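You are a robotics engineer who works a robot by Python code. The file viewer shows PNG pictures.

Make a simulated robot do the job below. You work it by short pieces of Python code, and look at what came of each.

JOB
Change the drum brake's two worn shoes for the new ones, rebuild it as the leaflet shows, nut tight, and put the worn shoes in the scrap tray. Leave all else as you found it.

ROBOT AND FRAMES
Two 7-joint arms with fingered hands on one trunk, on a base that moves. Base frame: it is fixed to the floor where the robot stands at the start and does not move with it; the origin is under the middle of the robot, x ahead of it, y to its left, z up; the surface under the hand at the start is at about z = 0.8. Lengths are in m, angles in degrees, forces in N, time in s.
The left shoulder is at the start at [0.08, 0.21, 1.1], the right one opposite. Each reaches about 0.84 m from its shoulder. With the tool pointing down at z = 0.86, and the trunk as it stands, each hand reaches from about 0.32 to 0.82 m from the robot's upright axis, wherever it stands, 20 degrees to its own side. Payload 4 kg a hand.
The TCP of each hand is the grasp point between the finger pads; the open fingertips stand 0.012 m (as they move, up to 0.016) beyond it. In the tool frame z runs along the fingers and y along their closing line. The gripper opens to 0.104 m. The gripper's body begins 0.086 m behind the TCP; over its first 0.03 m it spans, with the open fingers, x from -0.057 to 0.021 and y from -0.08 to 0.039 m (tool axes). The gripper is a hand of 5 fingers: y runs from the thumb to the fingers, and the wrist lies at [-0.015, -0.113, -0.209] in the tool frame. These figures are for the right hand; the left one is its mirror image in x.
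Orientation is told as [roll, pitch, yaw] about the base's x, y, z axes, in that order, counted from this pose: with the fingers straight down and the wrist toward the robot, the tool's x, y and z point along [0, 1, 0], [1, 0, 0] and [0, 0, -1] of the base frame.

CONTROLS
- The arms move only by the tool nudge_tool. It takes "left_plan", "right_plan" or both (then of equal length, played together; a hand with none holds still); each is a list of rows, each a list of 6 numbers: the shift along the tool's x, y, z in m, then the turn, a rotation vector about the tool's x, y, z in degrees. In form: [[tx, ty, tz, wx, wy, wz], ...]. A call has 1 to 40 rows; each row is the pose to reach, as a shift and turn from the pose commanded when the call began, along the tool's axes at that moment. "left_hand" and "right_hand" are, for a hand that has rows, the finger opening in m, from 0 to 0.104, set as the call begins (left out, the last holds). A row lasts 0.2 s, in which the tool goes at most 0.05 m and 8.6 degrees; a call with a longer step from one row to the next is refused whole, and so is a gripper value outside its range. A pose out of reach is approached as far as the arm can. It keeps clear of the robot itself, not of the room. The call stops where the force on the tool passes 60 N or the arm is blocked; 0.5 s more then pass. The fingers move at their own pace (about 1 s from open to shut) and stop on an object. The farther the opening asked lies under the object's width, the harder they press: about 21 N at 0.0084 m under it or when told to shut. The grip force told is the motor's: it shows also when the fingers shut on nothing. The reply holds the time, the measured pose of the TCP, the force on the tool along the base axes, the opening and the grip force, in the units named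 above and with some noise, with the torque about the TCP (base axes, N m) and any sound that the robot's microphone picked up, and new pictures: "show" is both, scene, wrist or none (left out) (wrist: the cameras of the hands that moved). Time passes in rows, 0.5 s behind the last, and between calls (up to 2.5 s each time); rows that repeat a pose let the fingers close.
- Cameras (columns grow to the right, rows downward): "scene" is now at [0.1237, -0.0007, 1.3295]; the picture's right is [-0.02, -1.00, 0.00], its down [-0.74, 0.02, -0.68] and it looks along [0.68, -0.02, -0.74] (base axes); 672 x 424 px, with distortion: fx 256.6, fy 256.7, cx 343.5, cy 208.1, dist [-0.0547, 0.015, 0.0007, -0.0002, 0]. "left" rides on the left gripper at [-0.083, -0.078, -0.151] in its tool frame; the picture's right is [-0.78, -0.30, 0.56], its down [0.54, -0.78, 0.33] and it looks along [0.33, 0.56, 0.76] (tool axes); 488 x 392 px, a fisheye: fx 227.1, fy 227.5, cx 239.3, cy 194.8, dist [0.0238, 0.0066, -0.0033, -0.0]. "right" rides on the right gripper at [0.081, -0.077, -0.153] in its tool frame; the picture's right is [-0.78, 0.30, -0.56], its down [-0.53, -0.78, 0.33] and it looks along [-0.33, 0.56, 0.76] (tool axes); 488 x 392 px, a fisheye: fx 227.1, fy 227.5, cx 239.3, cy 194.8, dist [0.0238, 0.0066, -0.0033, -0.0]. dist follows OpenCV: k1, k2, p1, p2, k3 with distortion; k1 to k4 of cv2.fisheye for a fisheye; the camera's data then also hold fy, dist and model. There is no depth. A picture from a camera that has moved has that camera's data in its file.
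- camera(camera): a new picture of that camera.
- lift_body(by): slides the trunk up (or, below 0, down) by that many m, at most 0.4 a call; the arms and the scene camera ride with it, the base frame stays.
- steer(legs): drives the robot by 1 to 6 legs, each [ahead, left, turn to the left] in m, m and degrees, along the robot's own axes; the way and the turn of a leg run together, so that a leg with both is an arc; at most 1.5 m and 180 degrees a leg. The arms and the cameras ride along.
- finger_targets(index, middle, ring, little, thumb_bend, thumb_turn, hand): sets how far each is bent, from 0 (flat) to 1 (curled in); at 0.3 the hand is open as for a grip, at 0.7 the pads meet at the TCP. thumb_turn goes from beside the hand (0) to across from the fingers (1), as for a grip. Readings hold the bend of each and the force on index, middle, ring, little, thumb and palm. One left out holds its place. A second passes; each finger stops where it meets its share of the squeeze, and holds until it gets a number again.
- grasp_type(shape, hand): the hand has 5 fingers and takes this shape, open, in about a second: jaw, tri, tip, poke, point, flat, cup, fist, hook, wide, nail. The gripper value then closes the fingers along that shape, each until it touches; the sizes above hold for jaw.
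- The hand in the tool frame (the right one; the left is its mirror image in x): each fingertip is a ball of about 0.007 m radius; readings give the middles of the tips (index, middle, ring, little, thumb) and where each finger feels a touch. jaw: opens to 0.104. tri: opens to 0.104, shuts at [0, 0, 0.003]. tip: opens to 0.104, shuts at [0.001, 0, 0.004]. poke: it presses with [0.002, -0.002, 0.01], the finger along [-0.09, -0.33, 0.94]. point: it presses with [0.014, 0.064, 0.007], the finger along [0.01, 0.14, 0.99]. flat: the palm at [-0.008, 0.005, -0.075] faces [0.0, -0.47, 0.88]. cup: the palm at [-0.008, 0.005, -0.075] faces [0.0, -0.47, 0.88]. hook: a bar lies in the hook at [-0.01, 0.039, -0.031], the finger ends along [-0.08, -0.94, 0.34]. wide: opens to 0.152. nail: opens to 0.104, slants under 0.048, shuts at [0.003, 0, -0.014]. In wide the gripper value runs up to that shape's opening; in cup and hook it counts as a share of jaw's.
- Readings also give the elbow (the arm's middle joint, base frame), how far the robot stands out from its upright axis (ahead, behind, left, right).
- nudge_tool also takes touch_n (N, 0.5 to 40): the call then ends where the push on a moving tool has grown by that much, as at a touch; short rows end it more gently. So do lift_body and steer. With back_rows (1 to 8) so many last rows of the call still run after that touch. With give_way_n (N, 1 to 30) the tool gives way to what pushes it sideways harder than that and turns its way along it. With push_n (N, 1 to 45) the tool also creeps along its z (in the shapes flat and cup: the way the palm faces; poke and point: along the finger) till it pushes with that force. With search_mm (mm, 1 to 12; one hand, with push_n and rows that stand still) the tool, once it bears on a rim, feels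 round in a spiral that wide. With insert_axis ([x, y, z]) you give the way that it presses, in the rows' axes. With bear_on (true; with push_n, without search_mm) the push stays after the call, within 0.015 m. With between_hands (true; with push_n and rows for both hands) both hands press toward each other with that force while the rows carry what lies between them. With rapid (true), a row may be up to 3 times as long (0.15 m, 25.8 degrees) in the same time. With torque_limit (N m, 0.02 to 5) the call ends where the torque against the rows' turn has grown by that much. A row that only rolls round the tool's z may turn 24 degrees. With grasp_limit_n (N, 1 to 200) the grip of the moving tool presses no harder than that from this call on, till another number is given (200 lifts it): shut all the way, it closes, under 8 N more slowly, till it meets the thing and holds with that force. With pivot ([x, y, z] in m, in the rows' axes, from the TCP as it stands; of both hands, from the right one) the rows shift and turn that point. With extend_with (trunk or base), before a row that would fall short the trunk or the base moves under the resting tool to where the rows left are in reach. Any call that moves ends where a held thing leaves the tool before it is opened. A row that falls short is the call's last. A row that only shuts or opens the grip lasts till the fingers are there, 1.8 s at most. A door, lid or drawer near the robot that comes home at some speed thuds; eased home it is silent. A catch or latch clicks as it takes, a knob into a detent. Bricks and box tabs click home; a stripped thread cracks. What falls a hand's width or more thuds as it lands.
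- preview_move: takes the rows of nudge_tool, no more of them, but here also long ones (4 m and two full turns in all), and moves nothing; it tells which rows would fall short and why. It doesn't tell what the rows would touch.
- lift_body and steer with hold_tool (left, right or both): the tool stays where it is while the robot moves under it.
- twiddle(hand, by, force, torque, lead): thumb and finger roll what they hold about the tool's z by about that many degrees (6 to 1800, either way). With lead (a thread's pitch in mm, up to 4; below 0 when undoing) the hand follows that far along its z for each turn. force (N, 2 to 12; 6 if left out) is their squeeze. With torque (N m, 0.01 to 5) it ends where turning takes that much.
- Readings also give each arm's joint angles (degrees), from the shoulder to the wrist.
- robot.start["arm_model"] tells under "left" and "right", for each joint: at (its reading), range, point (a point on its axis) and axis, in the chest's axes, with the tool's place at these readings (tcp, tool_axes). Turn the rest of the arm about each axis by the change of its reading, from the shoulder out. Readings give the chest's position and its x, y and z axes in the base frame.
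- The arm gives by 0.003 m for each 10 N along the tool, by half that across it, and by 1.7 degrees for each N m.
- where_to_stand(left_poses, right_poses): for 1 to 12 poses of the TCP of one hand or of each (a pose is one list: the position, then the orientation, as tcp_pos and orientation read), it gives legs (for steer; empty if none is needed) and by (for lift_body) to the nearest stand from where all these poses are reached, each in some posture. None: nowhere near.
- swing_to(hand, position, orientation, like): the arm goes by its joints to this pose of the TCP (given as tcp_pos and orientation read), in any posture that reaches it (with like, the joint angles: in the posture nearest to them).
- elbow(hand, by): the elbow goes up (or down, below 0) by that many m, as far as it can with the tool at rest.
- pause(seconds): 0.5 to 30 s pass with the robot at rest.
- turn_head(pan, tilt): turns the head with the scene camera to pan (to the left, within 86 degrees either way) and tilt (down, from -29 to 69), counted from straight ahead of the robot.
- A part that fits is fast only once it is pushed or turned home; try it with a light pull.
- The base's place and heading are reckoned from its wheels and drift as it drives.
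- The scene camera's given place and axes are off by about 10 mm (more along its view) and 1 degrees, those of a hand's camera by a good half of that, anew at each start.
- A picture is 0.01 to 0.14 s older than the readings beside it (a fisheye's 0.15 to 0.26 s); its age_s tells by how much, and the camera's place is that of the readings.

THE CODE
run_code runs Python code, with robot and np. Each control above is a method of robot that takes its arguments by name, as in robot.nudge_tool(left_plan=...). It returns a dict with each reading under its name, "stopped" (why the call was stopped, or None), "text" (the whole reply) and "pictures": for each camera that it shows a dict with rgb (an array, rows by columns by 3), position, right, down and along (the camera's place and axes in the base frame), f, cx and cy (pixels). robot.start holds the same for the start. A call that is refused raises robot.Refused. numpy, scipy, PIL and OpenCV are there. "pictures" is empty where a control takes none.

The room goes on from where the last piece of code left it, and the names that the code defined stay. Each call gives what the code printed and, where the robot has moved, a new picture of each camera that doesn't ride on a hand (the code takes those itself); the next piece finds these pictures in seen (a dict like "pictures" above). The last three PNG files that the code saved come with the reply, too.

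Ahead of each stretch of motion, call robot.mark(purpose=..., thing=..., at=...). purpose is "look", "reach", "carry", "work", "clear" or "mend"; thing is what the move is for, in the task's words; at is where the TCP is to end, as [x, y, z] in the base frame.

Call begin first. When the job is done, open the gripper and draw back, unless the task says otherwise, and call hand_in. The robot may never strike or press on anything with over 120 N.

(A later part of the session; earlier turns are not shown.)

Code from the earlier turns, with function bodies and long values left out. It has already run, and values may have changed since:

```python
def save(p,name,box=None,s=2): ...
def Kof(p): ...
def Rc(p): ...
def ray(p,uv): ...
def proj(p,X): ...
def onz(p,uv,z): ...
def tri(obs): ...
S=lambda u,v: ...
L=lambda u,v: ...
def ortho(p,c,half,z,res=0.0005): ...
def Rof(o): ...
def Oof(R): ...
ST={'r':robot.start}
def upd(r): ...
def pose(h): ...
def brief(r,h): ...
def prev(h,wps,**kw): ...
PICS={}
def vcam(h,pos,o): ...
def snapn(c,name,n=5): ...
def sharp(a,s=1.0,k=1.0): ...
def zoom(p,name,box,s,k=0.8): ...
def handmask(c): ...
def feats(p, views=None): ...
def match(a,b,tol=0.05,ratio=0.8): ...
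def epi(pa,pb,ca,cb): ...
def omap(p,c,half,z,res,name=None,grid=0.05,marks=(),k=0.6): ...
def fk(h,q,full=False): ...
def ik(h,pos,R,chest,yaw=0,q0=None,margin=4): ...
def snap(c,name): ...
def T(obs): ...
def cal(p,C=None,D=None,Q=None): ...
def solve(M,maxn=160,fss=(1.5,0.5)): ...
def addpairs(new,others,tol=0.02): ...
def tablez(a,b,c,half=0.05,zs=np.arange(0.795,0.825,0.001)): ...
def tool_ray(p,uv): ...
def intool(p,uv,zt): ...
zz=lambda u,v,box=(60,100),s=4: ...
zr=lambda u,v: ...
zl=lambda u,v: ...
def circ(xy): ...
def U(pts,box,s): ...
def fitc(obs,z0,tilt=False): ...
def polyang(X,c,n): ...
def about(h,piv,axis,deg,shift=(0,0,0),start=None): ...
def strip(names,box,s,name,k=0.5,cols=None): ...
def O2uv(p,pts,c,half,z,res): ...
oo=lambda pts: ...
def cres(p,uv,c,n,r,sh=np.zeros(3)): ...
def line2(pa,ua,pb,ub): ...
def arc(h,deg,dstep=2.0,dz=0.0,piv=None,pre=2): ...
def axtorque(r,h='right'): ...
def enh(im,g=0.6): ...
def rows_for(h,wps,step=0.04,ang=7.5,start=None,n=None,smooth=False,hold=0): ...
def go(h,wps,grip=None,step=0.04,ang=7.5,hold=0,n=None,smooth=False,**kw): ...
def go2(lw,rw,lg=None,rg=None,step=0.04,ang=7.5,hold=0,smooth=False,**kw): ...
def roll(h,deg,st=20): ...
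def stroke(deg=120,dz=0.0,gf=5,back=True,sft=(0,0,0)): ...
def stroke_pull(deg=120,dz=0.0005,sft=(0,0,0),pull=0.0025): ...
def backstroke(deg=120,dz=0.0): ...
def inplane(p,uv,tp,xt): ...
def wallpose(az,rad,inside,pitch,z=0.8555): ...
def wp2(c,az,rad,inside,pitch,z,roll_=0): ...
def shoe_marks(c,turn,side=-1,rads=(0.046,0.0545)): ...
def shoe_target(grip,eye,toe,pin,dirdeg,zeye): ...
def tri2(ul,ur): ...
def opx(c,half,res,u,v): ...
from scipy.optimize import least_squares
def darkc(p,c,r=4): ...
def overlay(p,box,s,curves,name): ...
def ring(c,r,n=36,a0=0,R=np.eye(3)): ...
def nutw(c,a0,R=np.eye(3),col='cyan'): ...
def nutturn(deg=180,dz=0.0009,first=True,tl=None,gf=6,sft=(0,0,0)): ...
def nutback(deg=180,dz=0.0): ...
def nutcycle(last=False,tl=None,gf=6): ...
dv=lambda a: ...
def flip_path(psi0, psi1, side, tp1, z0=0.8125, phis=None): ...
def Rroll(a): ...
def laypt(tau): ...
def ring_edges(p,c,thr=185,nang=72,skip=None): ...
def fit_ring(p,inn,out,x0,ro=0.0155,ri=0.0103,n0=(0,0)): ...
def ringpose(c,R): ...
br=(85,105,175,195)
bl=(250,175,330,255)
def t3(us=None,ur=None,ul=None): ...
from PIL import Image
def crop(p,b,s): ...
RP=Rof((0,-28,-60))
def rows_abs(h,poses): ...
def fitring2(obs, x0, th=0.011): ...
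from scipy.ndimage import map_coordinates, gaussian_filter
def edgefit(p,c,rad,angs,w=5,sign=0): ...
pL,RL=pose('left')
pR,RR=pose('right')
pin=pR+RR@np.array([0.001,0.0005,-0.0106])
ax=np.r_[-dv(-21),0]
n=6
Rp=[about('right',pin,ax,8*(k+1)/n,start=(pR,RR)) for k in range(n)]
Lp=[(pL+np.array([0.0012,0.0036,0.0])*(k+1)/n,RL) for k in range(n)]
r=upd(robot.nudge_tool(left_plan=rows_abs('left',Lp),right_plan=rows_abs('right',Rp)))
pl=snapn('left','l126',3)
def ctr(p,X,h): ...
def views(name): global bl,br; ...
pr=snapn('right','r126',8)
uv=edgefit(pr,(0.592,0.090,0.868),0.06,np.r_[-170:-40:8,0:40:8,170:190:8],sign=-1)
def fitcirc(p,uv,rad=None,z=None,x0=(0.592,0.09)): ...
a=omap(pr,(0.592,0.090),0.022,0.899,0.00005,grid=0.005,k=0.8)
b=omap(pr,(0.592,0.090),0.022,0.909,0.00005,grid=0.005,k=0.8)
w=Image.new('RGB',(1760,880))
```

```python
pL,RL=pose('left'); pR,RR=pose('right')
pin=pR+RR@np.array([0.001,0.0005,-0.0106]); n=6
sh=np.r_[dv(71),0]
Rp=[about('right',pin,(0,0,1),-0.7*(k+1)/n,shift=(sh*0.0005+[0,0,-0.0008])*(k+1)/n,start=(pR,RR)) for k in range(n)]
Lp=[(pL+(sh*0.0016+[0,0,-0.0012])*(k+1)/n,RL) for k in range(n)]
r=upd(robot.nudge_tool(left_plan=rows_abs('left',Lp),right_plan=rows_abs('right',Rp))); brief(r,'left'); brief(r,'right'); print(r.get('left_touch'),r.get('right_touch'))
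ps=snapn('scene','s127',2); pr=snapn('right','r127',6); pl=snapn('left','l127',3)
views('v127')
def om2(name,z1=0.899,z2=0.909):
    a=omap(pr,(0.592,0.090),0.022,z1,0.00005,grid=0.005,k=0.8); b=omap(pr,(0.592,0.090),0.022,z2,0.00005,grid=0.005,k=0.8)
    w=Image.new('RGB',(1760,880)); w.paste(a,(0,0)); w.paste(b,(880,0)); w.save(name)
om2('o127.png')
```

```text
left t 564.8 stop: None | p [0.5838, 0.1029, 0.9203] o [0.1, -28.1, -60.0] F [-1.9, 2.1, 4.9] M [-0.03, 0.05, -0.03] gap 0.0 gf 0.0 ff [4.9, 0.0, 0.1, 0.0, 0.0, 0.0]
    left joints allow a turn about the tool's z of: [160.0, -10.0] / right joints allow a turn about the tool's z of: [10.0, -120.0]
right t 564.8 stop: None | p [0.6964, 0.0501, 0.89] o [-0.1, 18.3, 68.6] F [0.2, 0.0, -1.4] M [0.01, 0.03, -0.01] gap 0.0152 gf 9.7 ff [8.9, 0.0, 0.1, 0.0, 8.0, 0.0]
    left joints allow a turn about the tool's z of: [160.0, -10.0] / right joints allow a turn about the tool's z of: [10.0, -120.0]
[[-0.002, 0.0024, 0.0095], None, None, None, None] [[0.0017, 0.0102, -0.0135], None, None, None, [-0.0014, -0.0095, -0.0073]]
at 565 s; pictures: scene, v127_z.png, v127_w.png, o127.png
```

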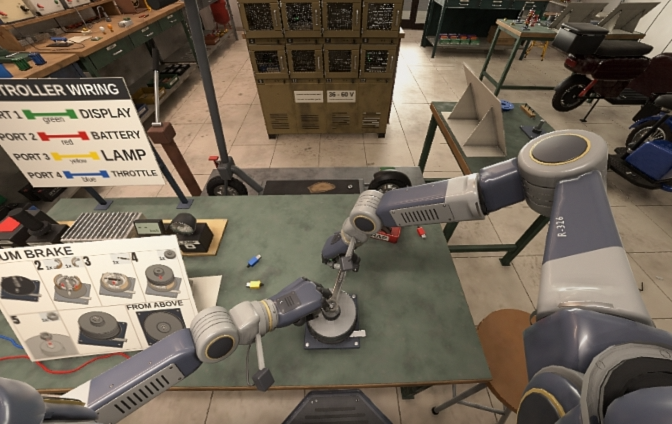

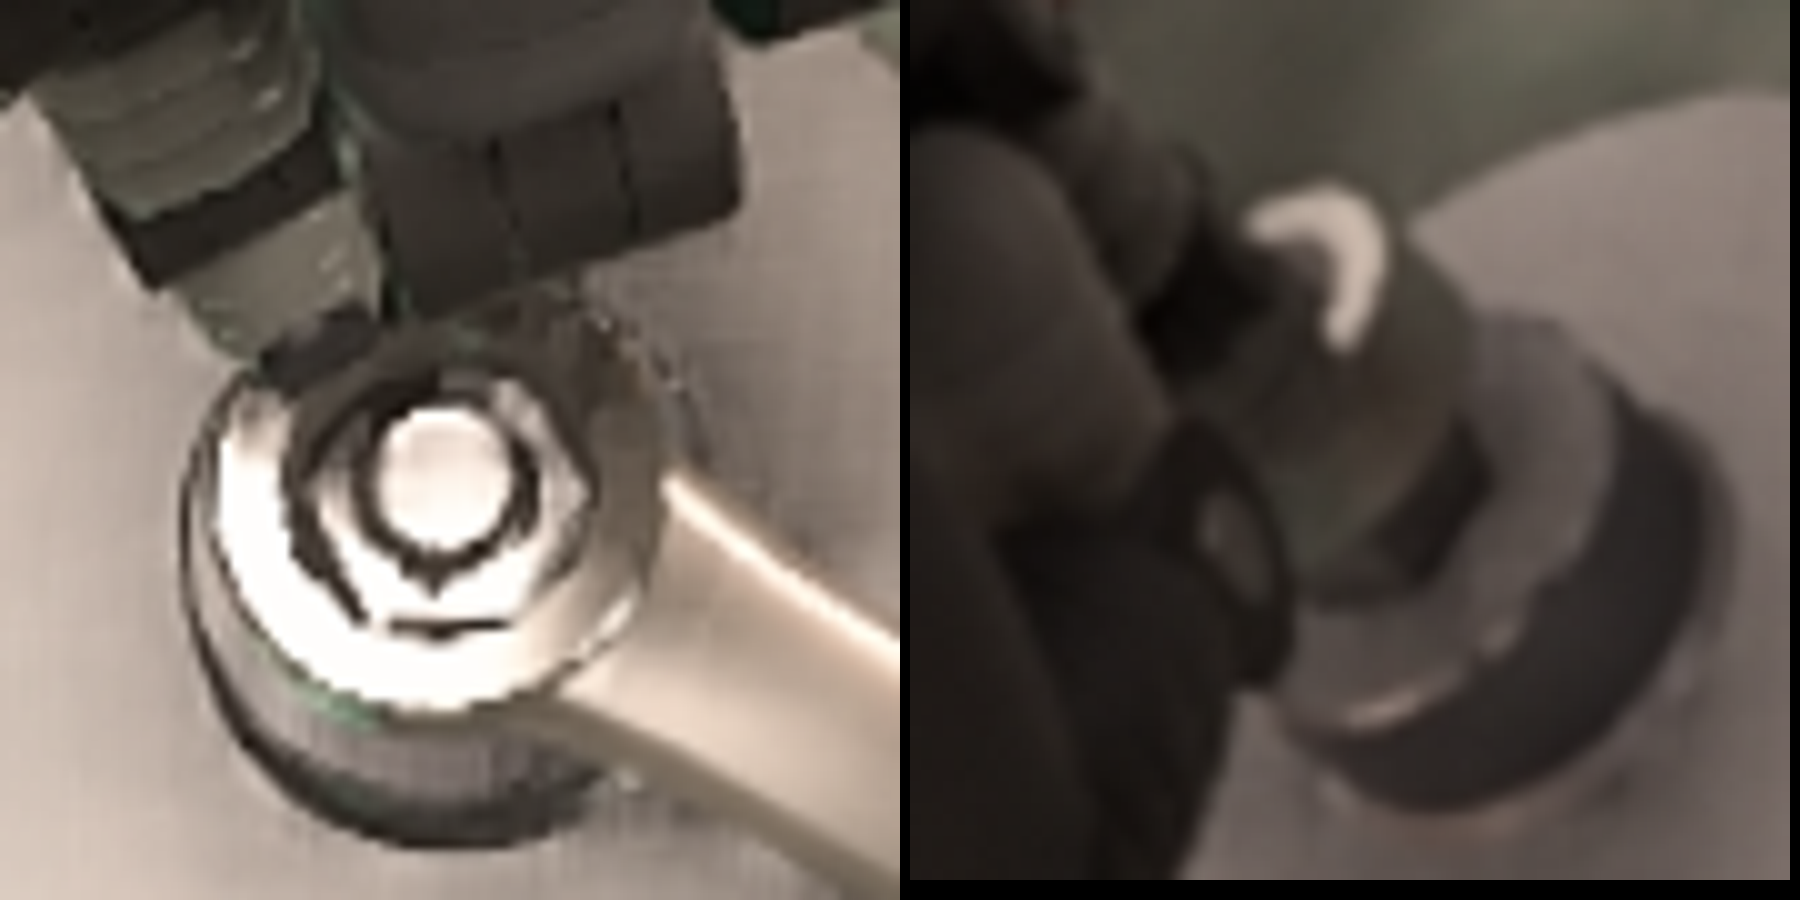

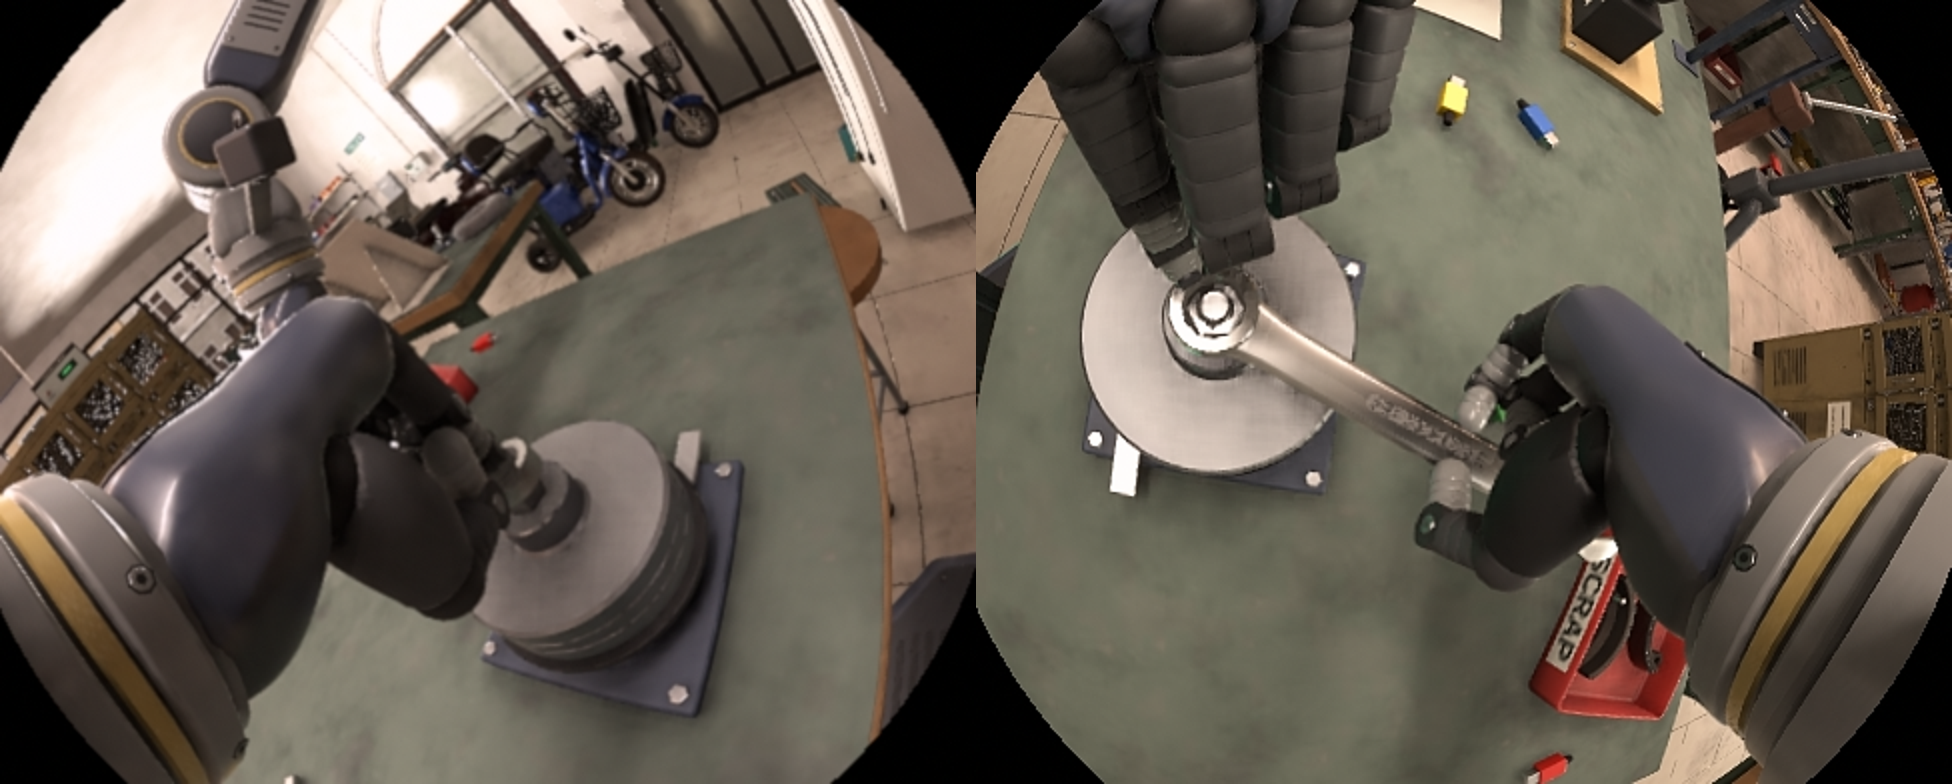

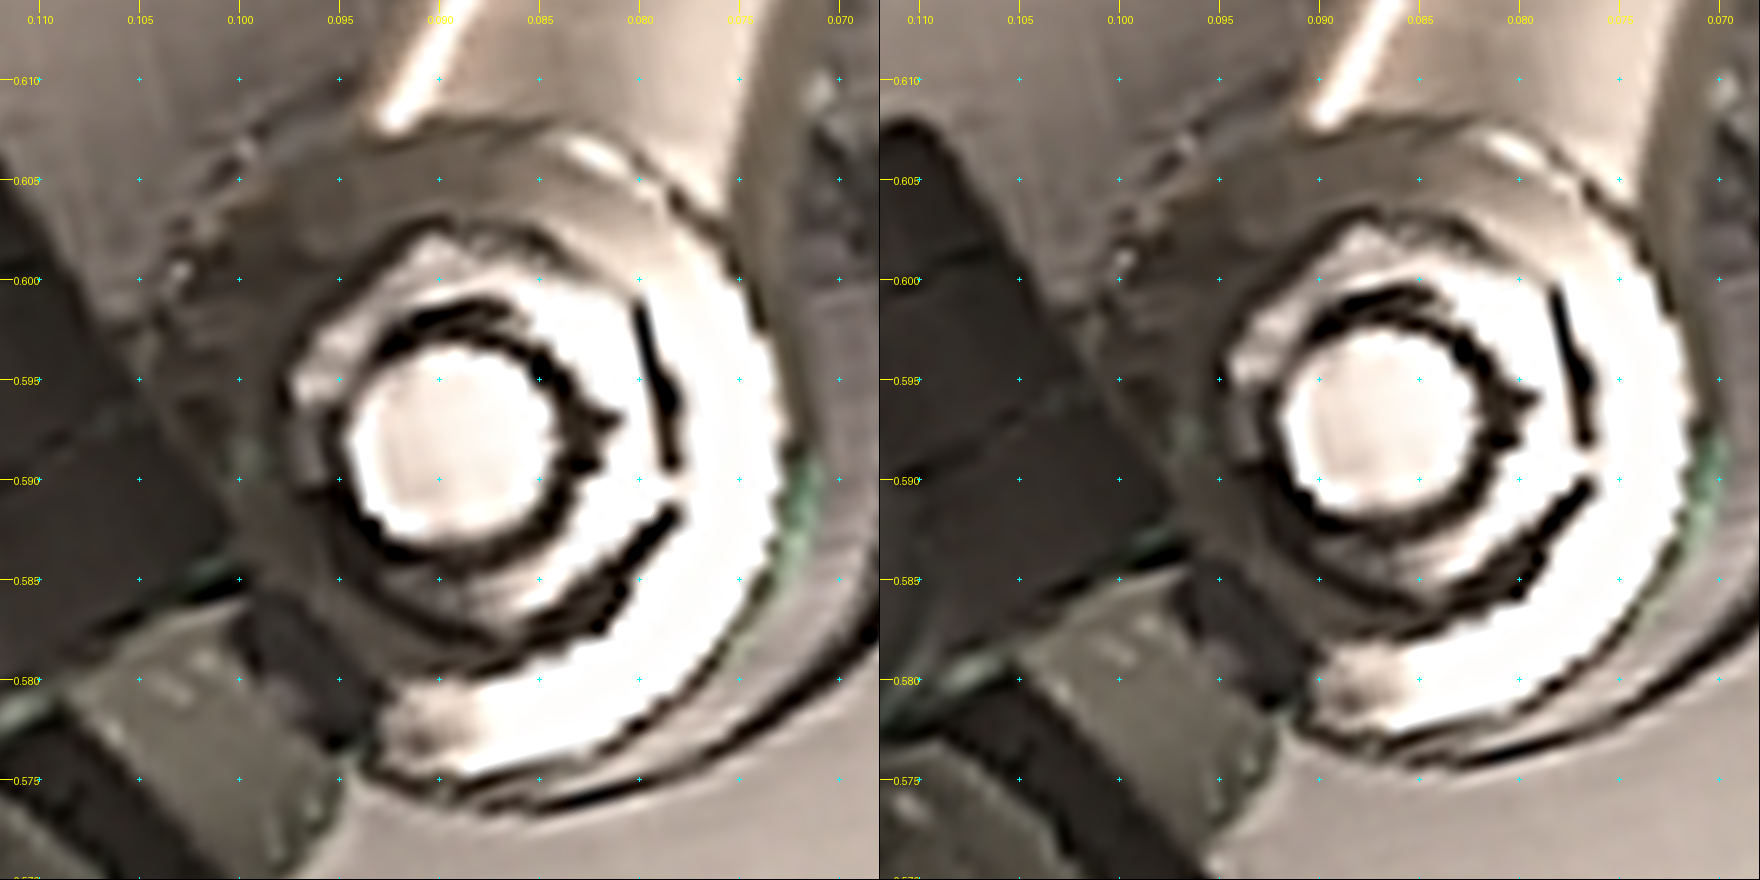

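```python
robot.mark(purpose='work',thing='spanner ring onto the nut',at=[0.591,0.1055,0.911])
pL,RL=pose('left'); pR,RR=pose('right')
pin=pR+RR@np.array([0.001,0.0005,-0.0106]); ax=np.r_[-dv(-19),0]
piv=pin+np.r_[-dv(71)*0.005,-0.004]
Lp=[(pL+[0.002,0.0008,0.002],RP),(pL+[0.005,0.002,0.0028],RP),(np.array([0.5908,0.1052,0.9225]),RP)]
Rp=[(pR,RR)]*3
n=5
for k in range(n):
    Rp.append(about('right',piv,ax,7*(k+1)/n,start=(pR,RR))); Lp.append((np.array([0.5908,0.1052,0.9225-0.0035*(k+1)/n]),RP))
pe,Re=Rp[-1]; print(pe,Oof(Re))
for k in range(7):
    Rp.append((pe+[0,0,-0.0011*(k+1)],Re)); Lp.append((np.array([0.5908,0.1052,0.919-0.0014*(k+1)]),RP))
print(robot.preview_move(right_plan=rows_abs('right',Rp))['text'][:100])
r=upd(robot.nudge_tool(left_plan=rows_abs('left',Lp),right_plan=rows_abs('right',Rp),touch_n=8)); brief(r,'left'); brief(r,'right'); print(r.get('left_touch'),r.get('right_touch'))
ps=snapn('scene','s128',2); pr=snapn('right','r128',6); pl=snapn('left','l128',3)
views('v128'); om2('o128.png')
```

```text
[0.6962 0.0494 0.8899] [-0.4234 25.2936 68.4797]
every row is in reach
right fingertips at the last pose, as now bent (base frame): [[0.699, 0.07, 0.
left t 567.5 stop: stopped in row 11 (left hand): the force on the tool changed by as much as was asked; the commanded pose now lies on the row's line, as far along as the tool got | p [0.5932, 0.1043, 0.9196] o [0.1, -28.2, -59.9] F [0.8, -0.2, 3.6] M [0.02, -0.03, -0.01] gap 0.0 gf 0.1 ff [3.1, 0.0, 0.0, 0.0, 0.0, 0.0]
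    left joints allow a turn about the tool's z of: [160.0, -10.0] / right joints allow a turn about the tool's z of: [90.0, -100.0] / stopped in row 11 (left hand): the force on the tool changed by as much as was asked; the commanded pose now lies on the row's line, as far along as the tool got
right t 567.5 stop: stopped in row 11 (left hand): the force on the tool changed by as much as was asked; the commanded pose now lies on the row's line, as far along as the tool got | p [0.6936, 0.0502, 0.8868] o [-0.2, 25.1, 68.4] F [-0.3, 0.4, -0.6] M [-0.02, -0.01, 0.0] gap 0.0141 gf 10.1 ff [8.6, 0.0, 0.0, 0.1, 8.0, 0.0]
    left joints allow a turn about the tool's z of: [160.0, -10.0] / right joints allow a turn about the tool's z of: [90.0, -100.0] / stopped in row 11 (left hand): the force on the tool changed by as much as was asked; the commanded pose now lies on the row's line, as far along as the tool got
[[-0.003, -0.0017, 0.0078], None, None, None, None] [[0.0022, 0.0107, -0.0109], None, None, None, [0.0004, -0.0079, -0.0078]]
at 568 s; pictures: scene, v128_z.png, v128_w.png, o128.png
```

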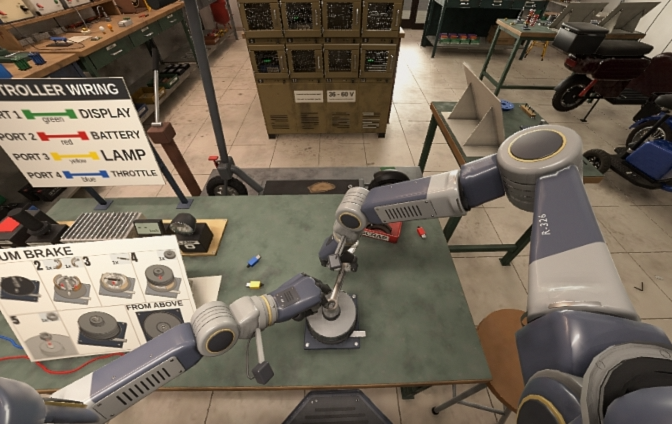

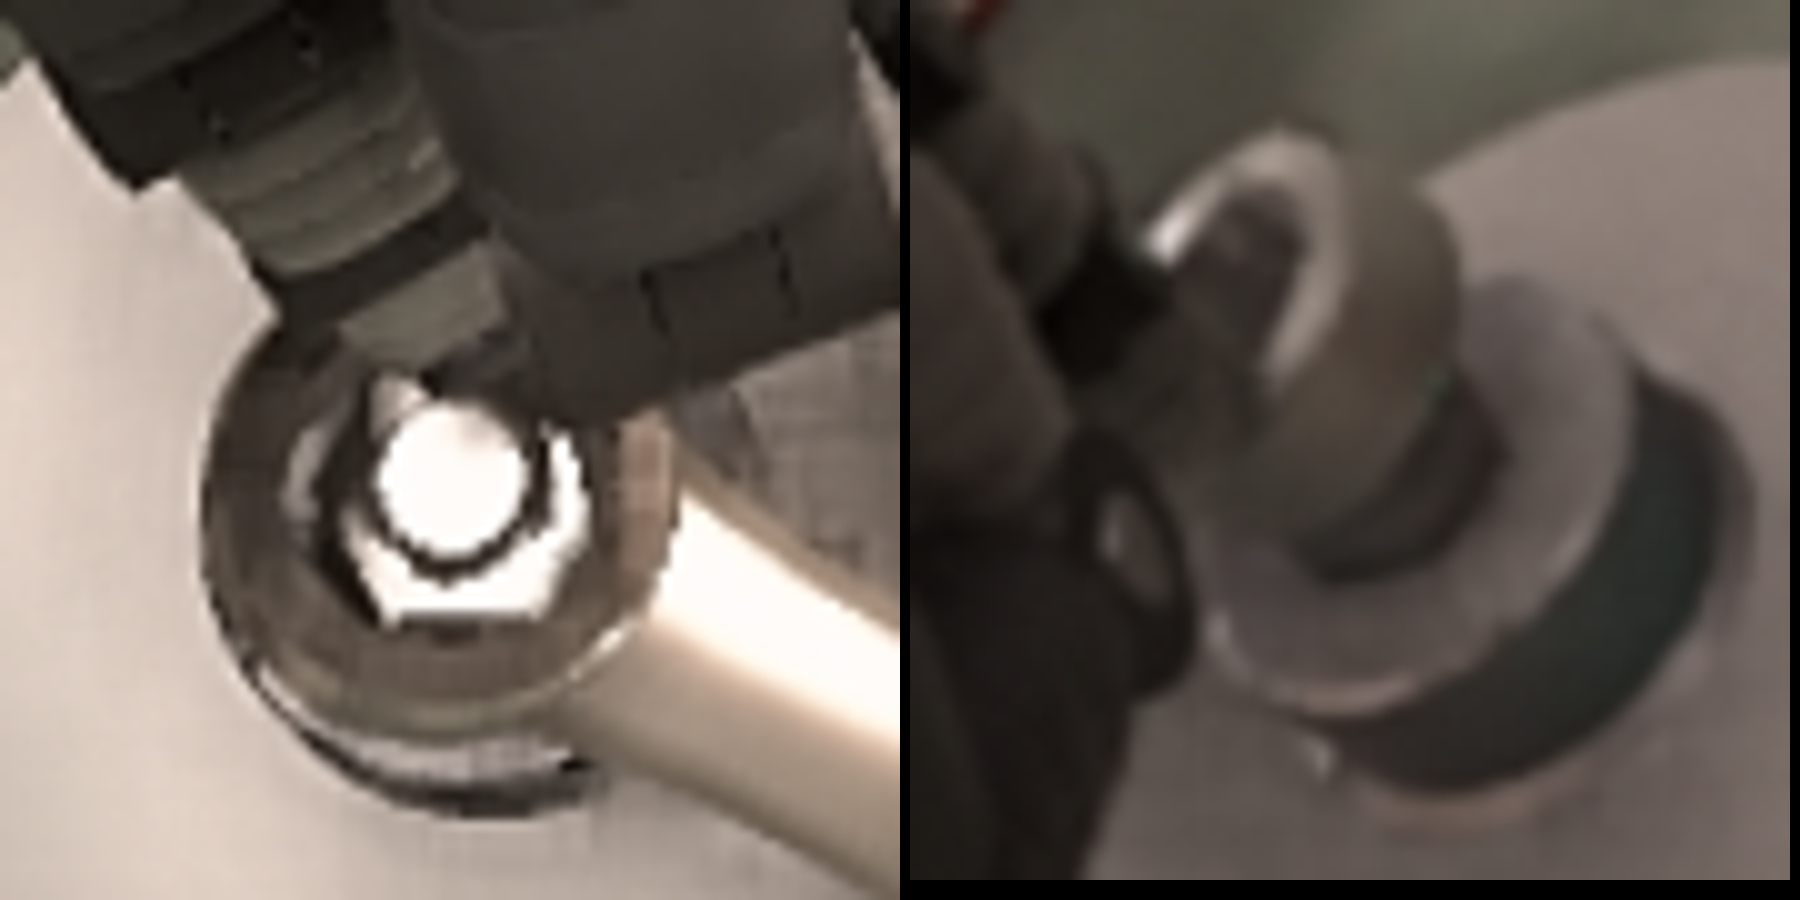

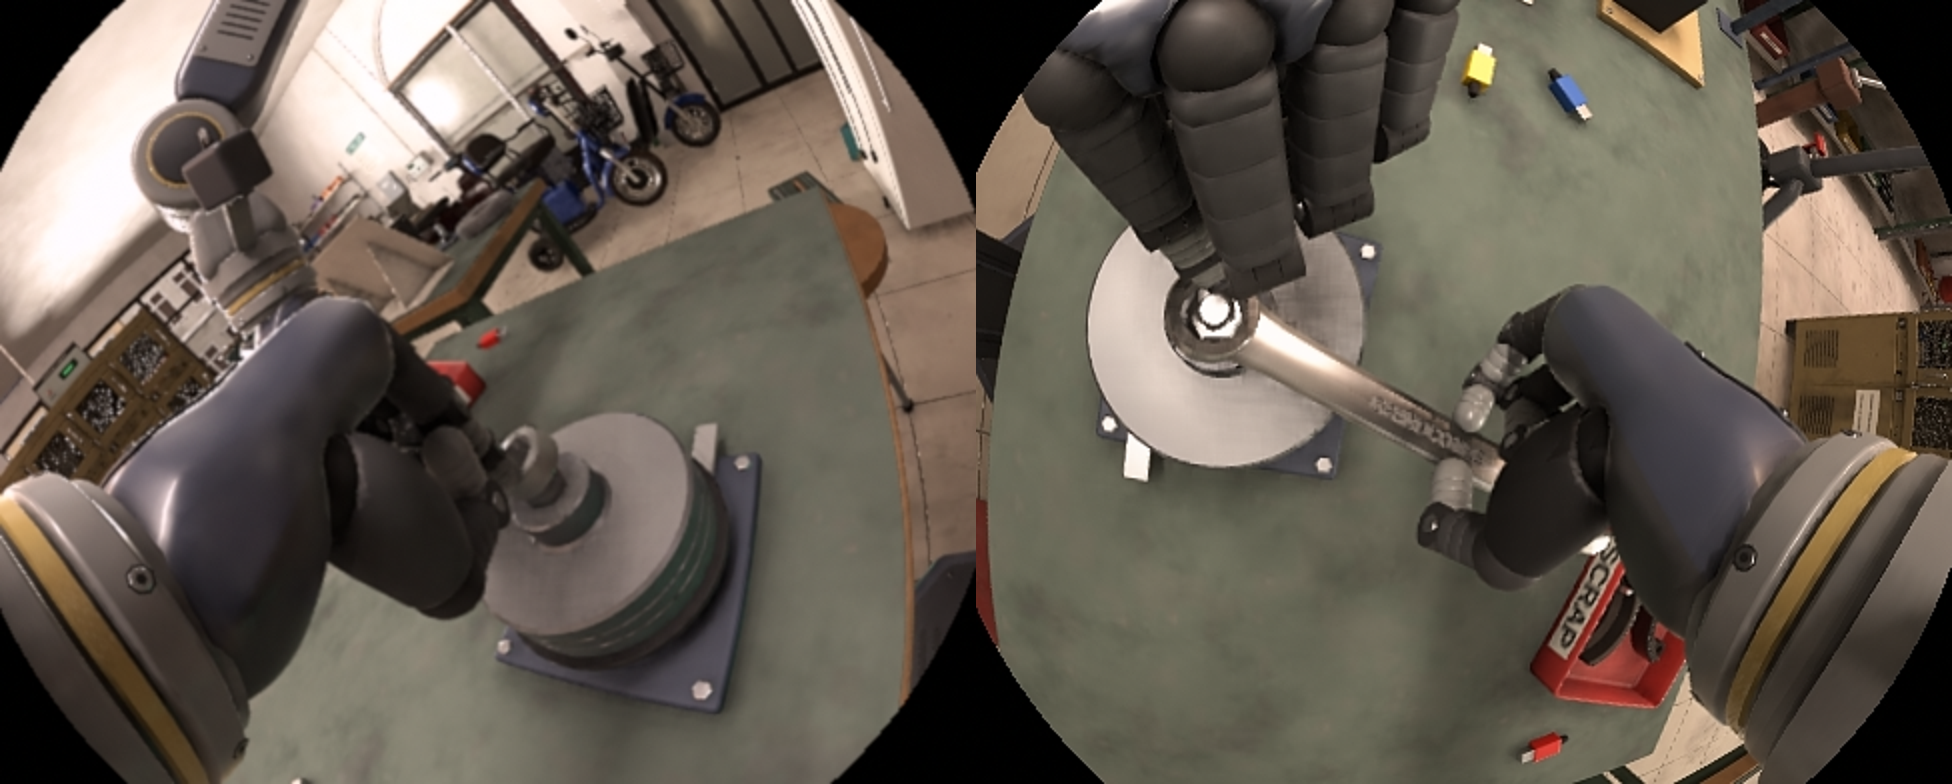

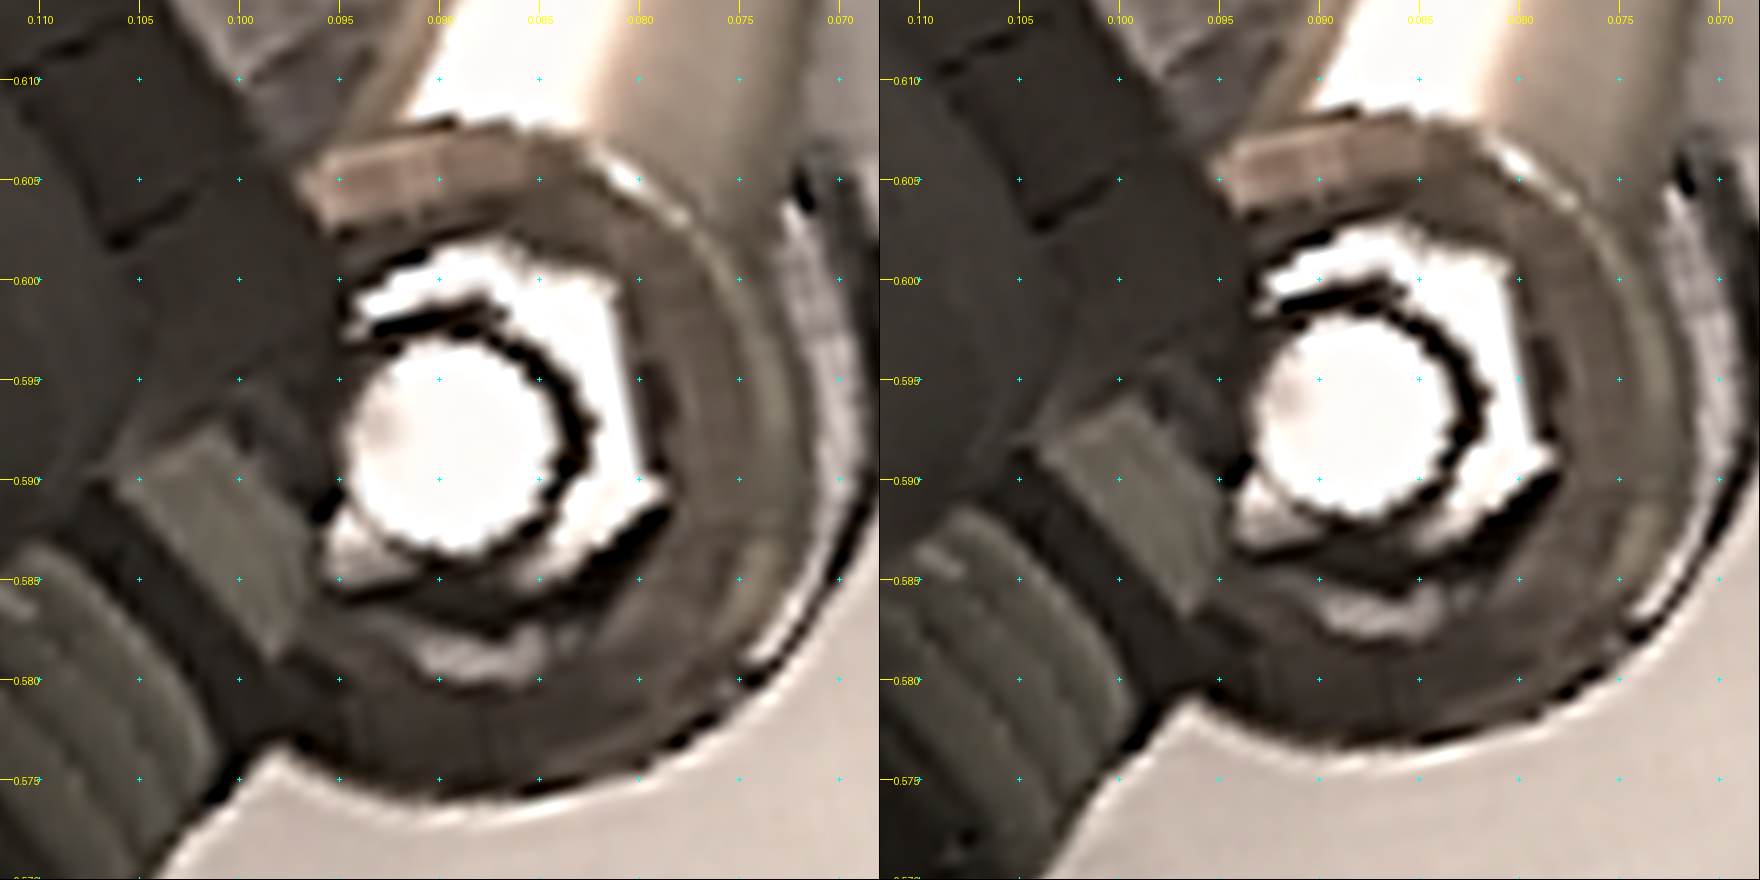

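```python
robot.mark(purpose='mend',thing='spanner ring onto the nut',at=[0.695,0.053,0.888])
pL,RL=pose('left'); pR,RR=pose('right')
pin=pR+RR@np.array([0.001,0.001,-0.0095]); ax=np.r_[-dv(-19),0]
n=6
Lp=[(pL+[-0.001,0.001,0.004],RP)]+[(pL+np.array([-0.001,0.001,0.004])+(np.array([0.582,0.103,0.932])-pL-[-0.001,0.001,0.004])*(k+1)/n,RP) for k in range(n)]
Rp=[(pR,RR)]+[about('right',pin,ax,-12*(k+1)/n,shift=np.r_[dv(71)*0.0008,0.0]*(k+1)/n,start=(pR,RR)) for k in range(n)]
r=upd(robot.nudge_tool(left_plan=rows_abs('left',Lp),right_plan=rows_abs('right',Rp))); brief(r,'left'); brief(r,'right'); print(r.get('left_touch'),r.get('right_touch'))
ps=snapn('scene','s129',2); pr=snapn('right','r129',8); pl=snapn('left','l129',4)
print(cal(pr)['position'])
views('v129'); om2('o129.png')
```

```text
left t 569.4 stop: None | p [0.5795, 0.1032, 0.9323] o [0.1, -28.0, -59.9] F [0.0, -0.1, -0.7] M [-0.01, 0.01, 0.01] gap 0.0 gf 0.0 ff [0.0, 0.0, 0.1, 0.1, 0.0, 0.0]
    left joints allow a turn about the tool's z of: [140.0, -10.0] / right joints allow a turn about the tool's z of: [0.0, -150.0]
right t 569.4 stop: None | p [0.6965, 0.0532, 0.8871] o [0.2, 13.4, 68.5] F [-0.5, 0.9, -1.7] M [0.0, 0.01, 0.05] gap 0.0142 gf 10.0 ff [9.1, 0.1, 0.1, 0.0, 8.0, 0.1]
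    left joints allow a turn about the tool's z of: [140.0, -10.0] / right joints allow a turn about the tool's z of: [0.0, -150.0]
None [[0.0023, 0.0099, -0.0123], None, None, None, [-0.0001, -0.0088, -0.0067]]
[0.6053 0.0398 1.0562]
at 569 s; pictures: scene, v129_z.png, v129_w.png, o129.png
```

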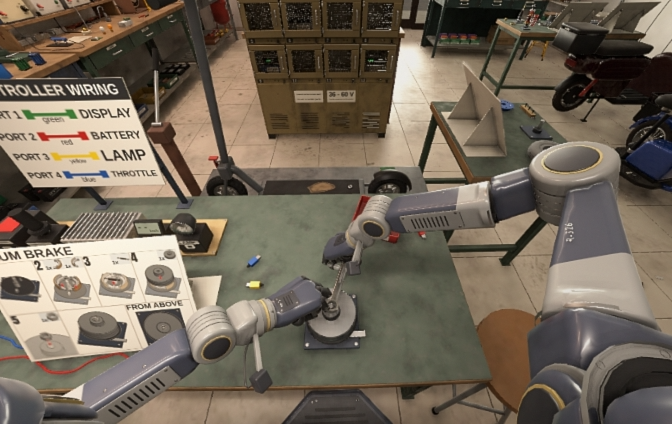

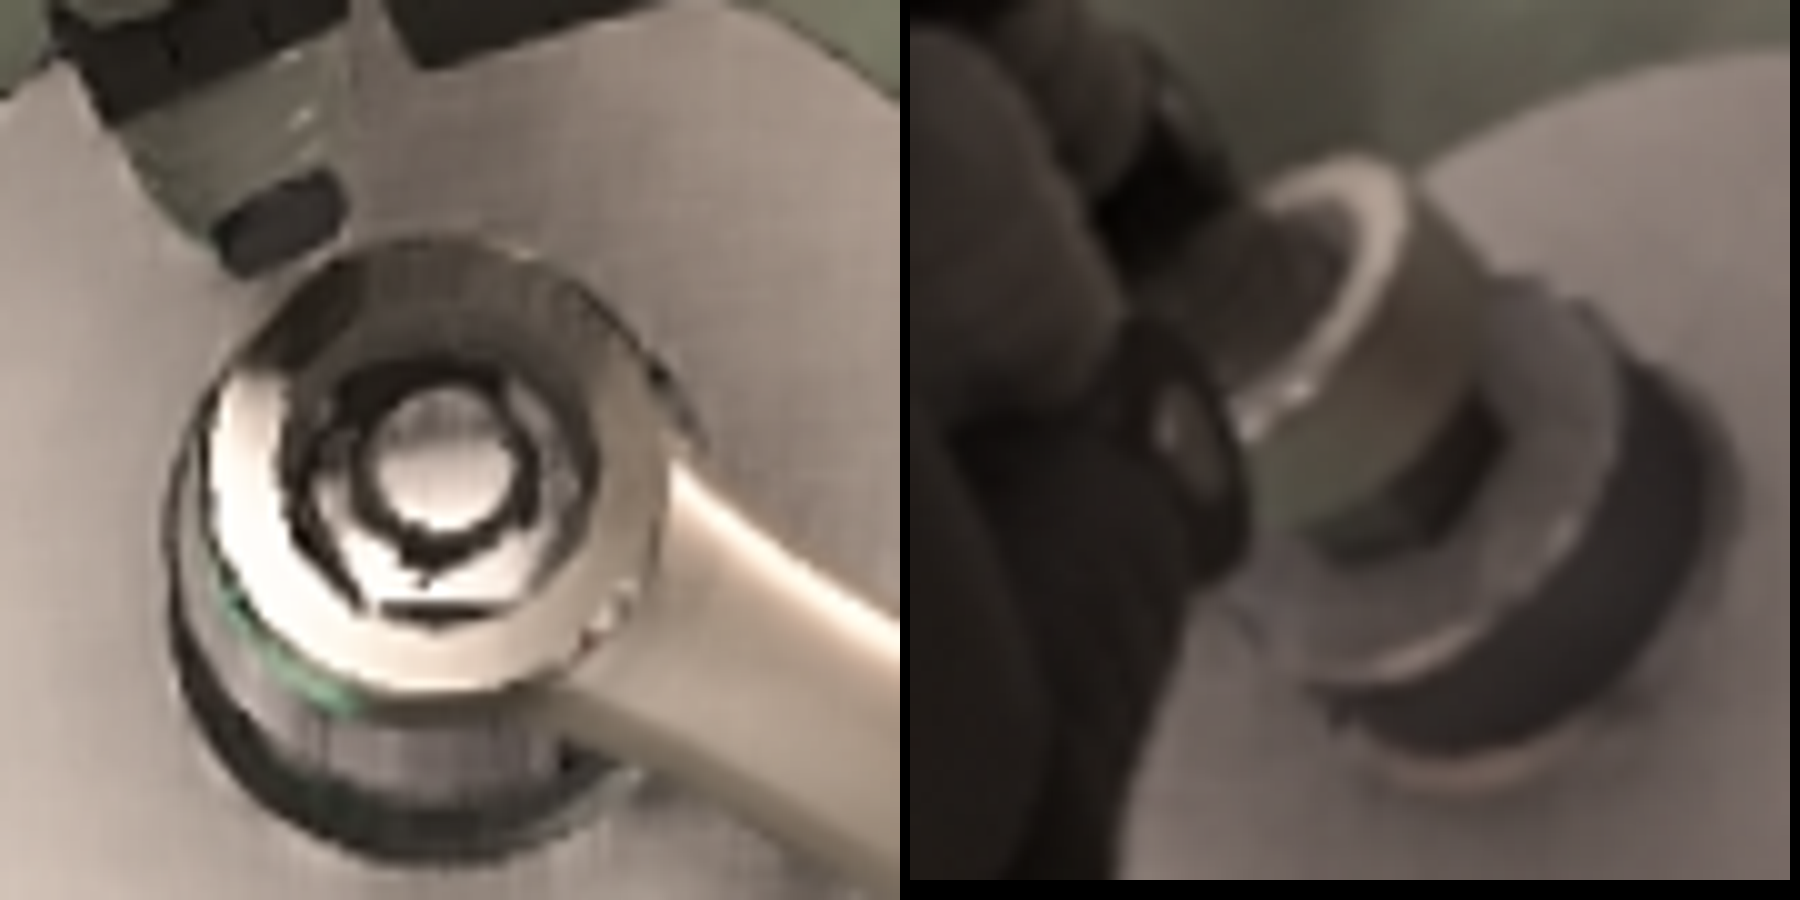

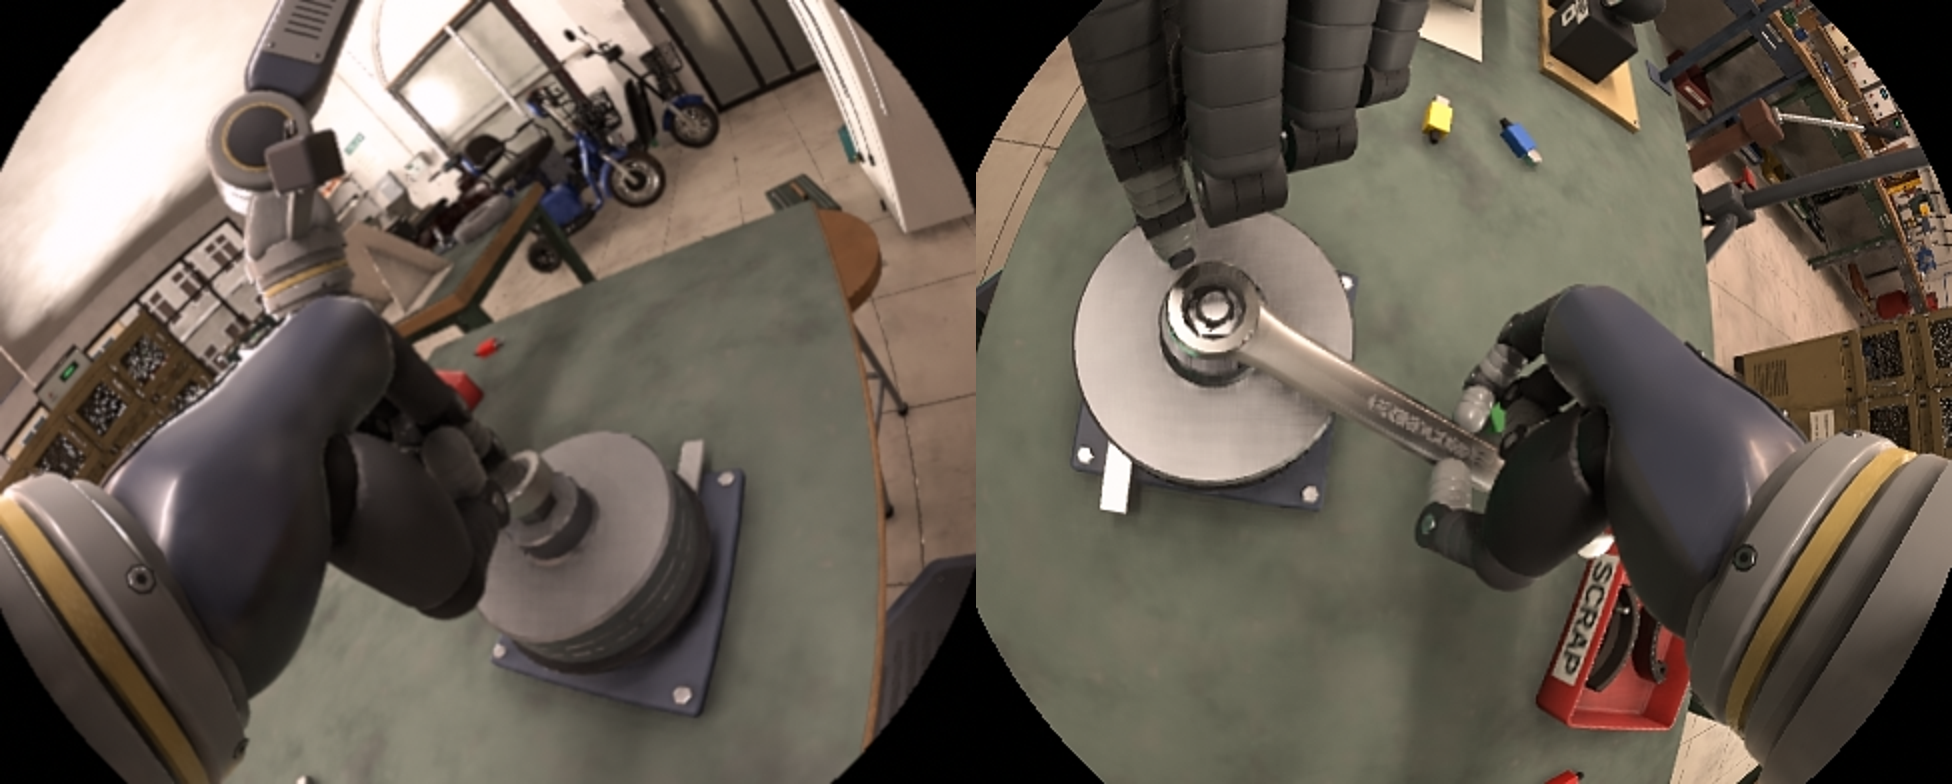

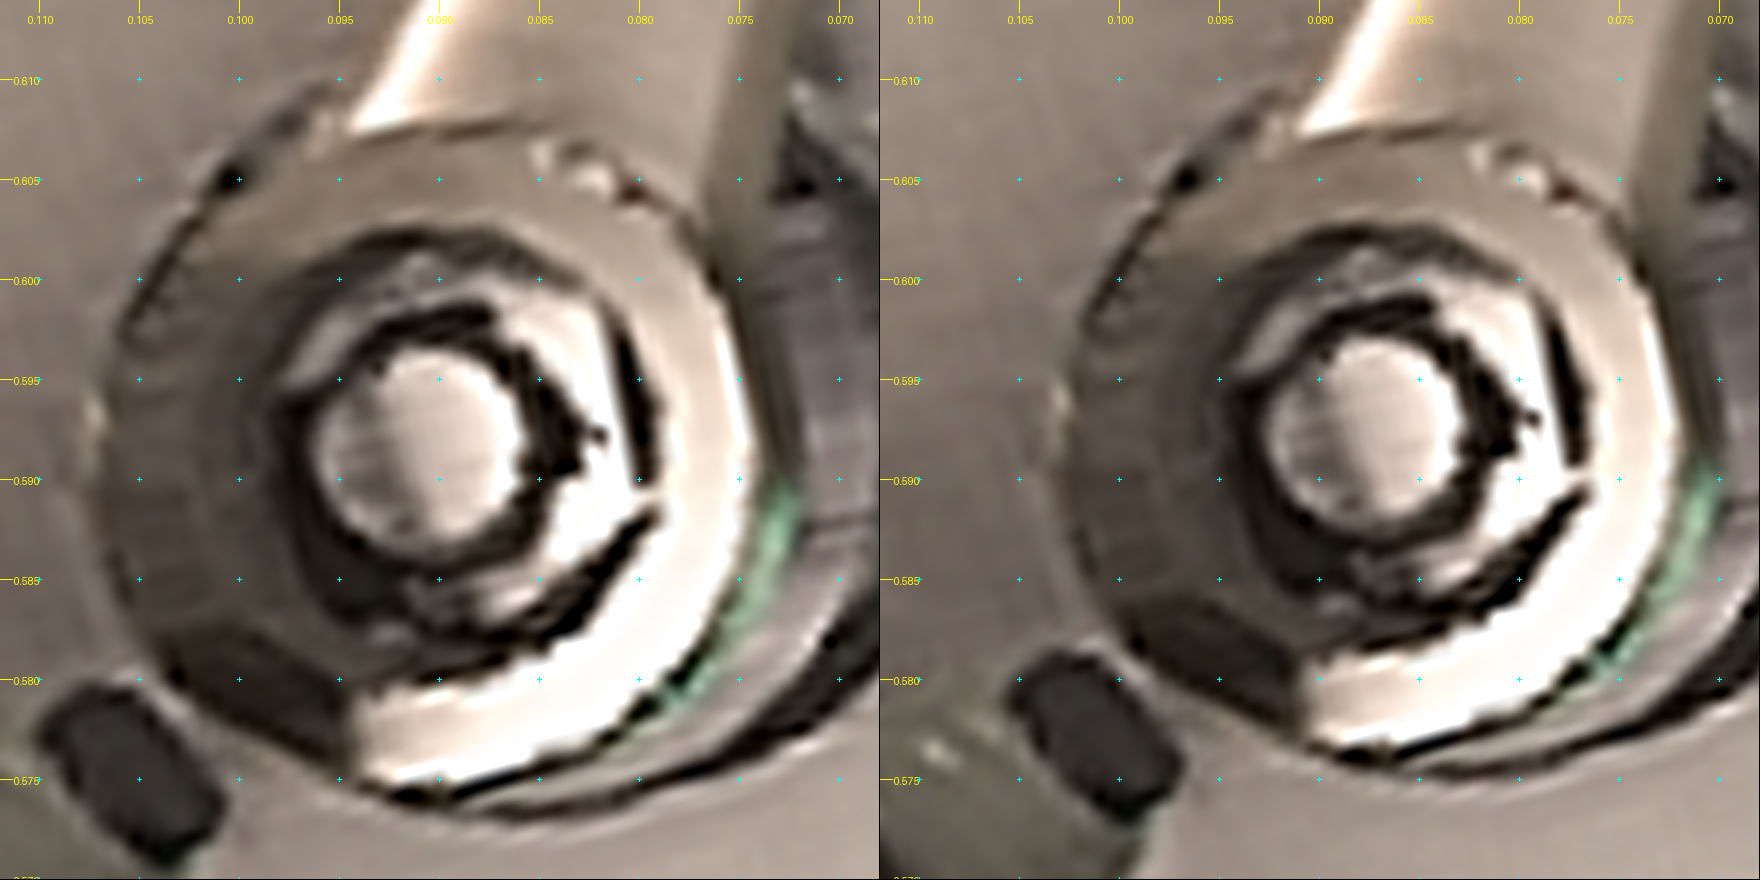

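```python
a=omap(pr,(0.64,0.075),0.07,0.905,0.00014,'o129b.png',grid=0.01,k=0.8)
a=omap(PICS['r123'],(0.592,0.090),0.022,0.899,0.00005,grid=0.005,k=0.8); b=omap(PICS['r123'],(0.592,0.090),0.022,0.909,0.00005,grid=0.005,k=0.8)
w=Image.new('RGB',(1760,880)); w.paste(a,(0,0)); w.paste(b,(880,0)); w.save('o123.png')
```

```text
at 569 s; pictures: o129b.png, o123.png
```

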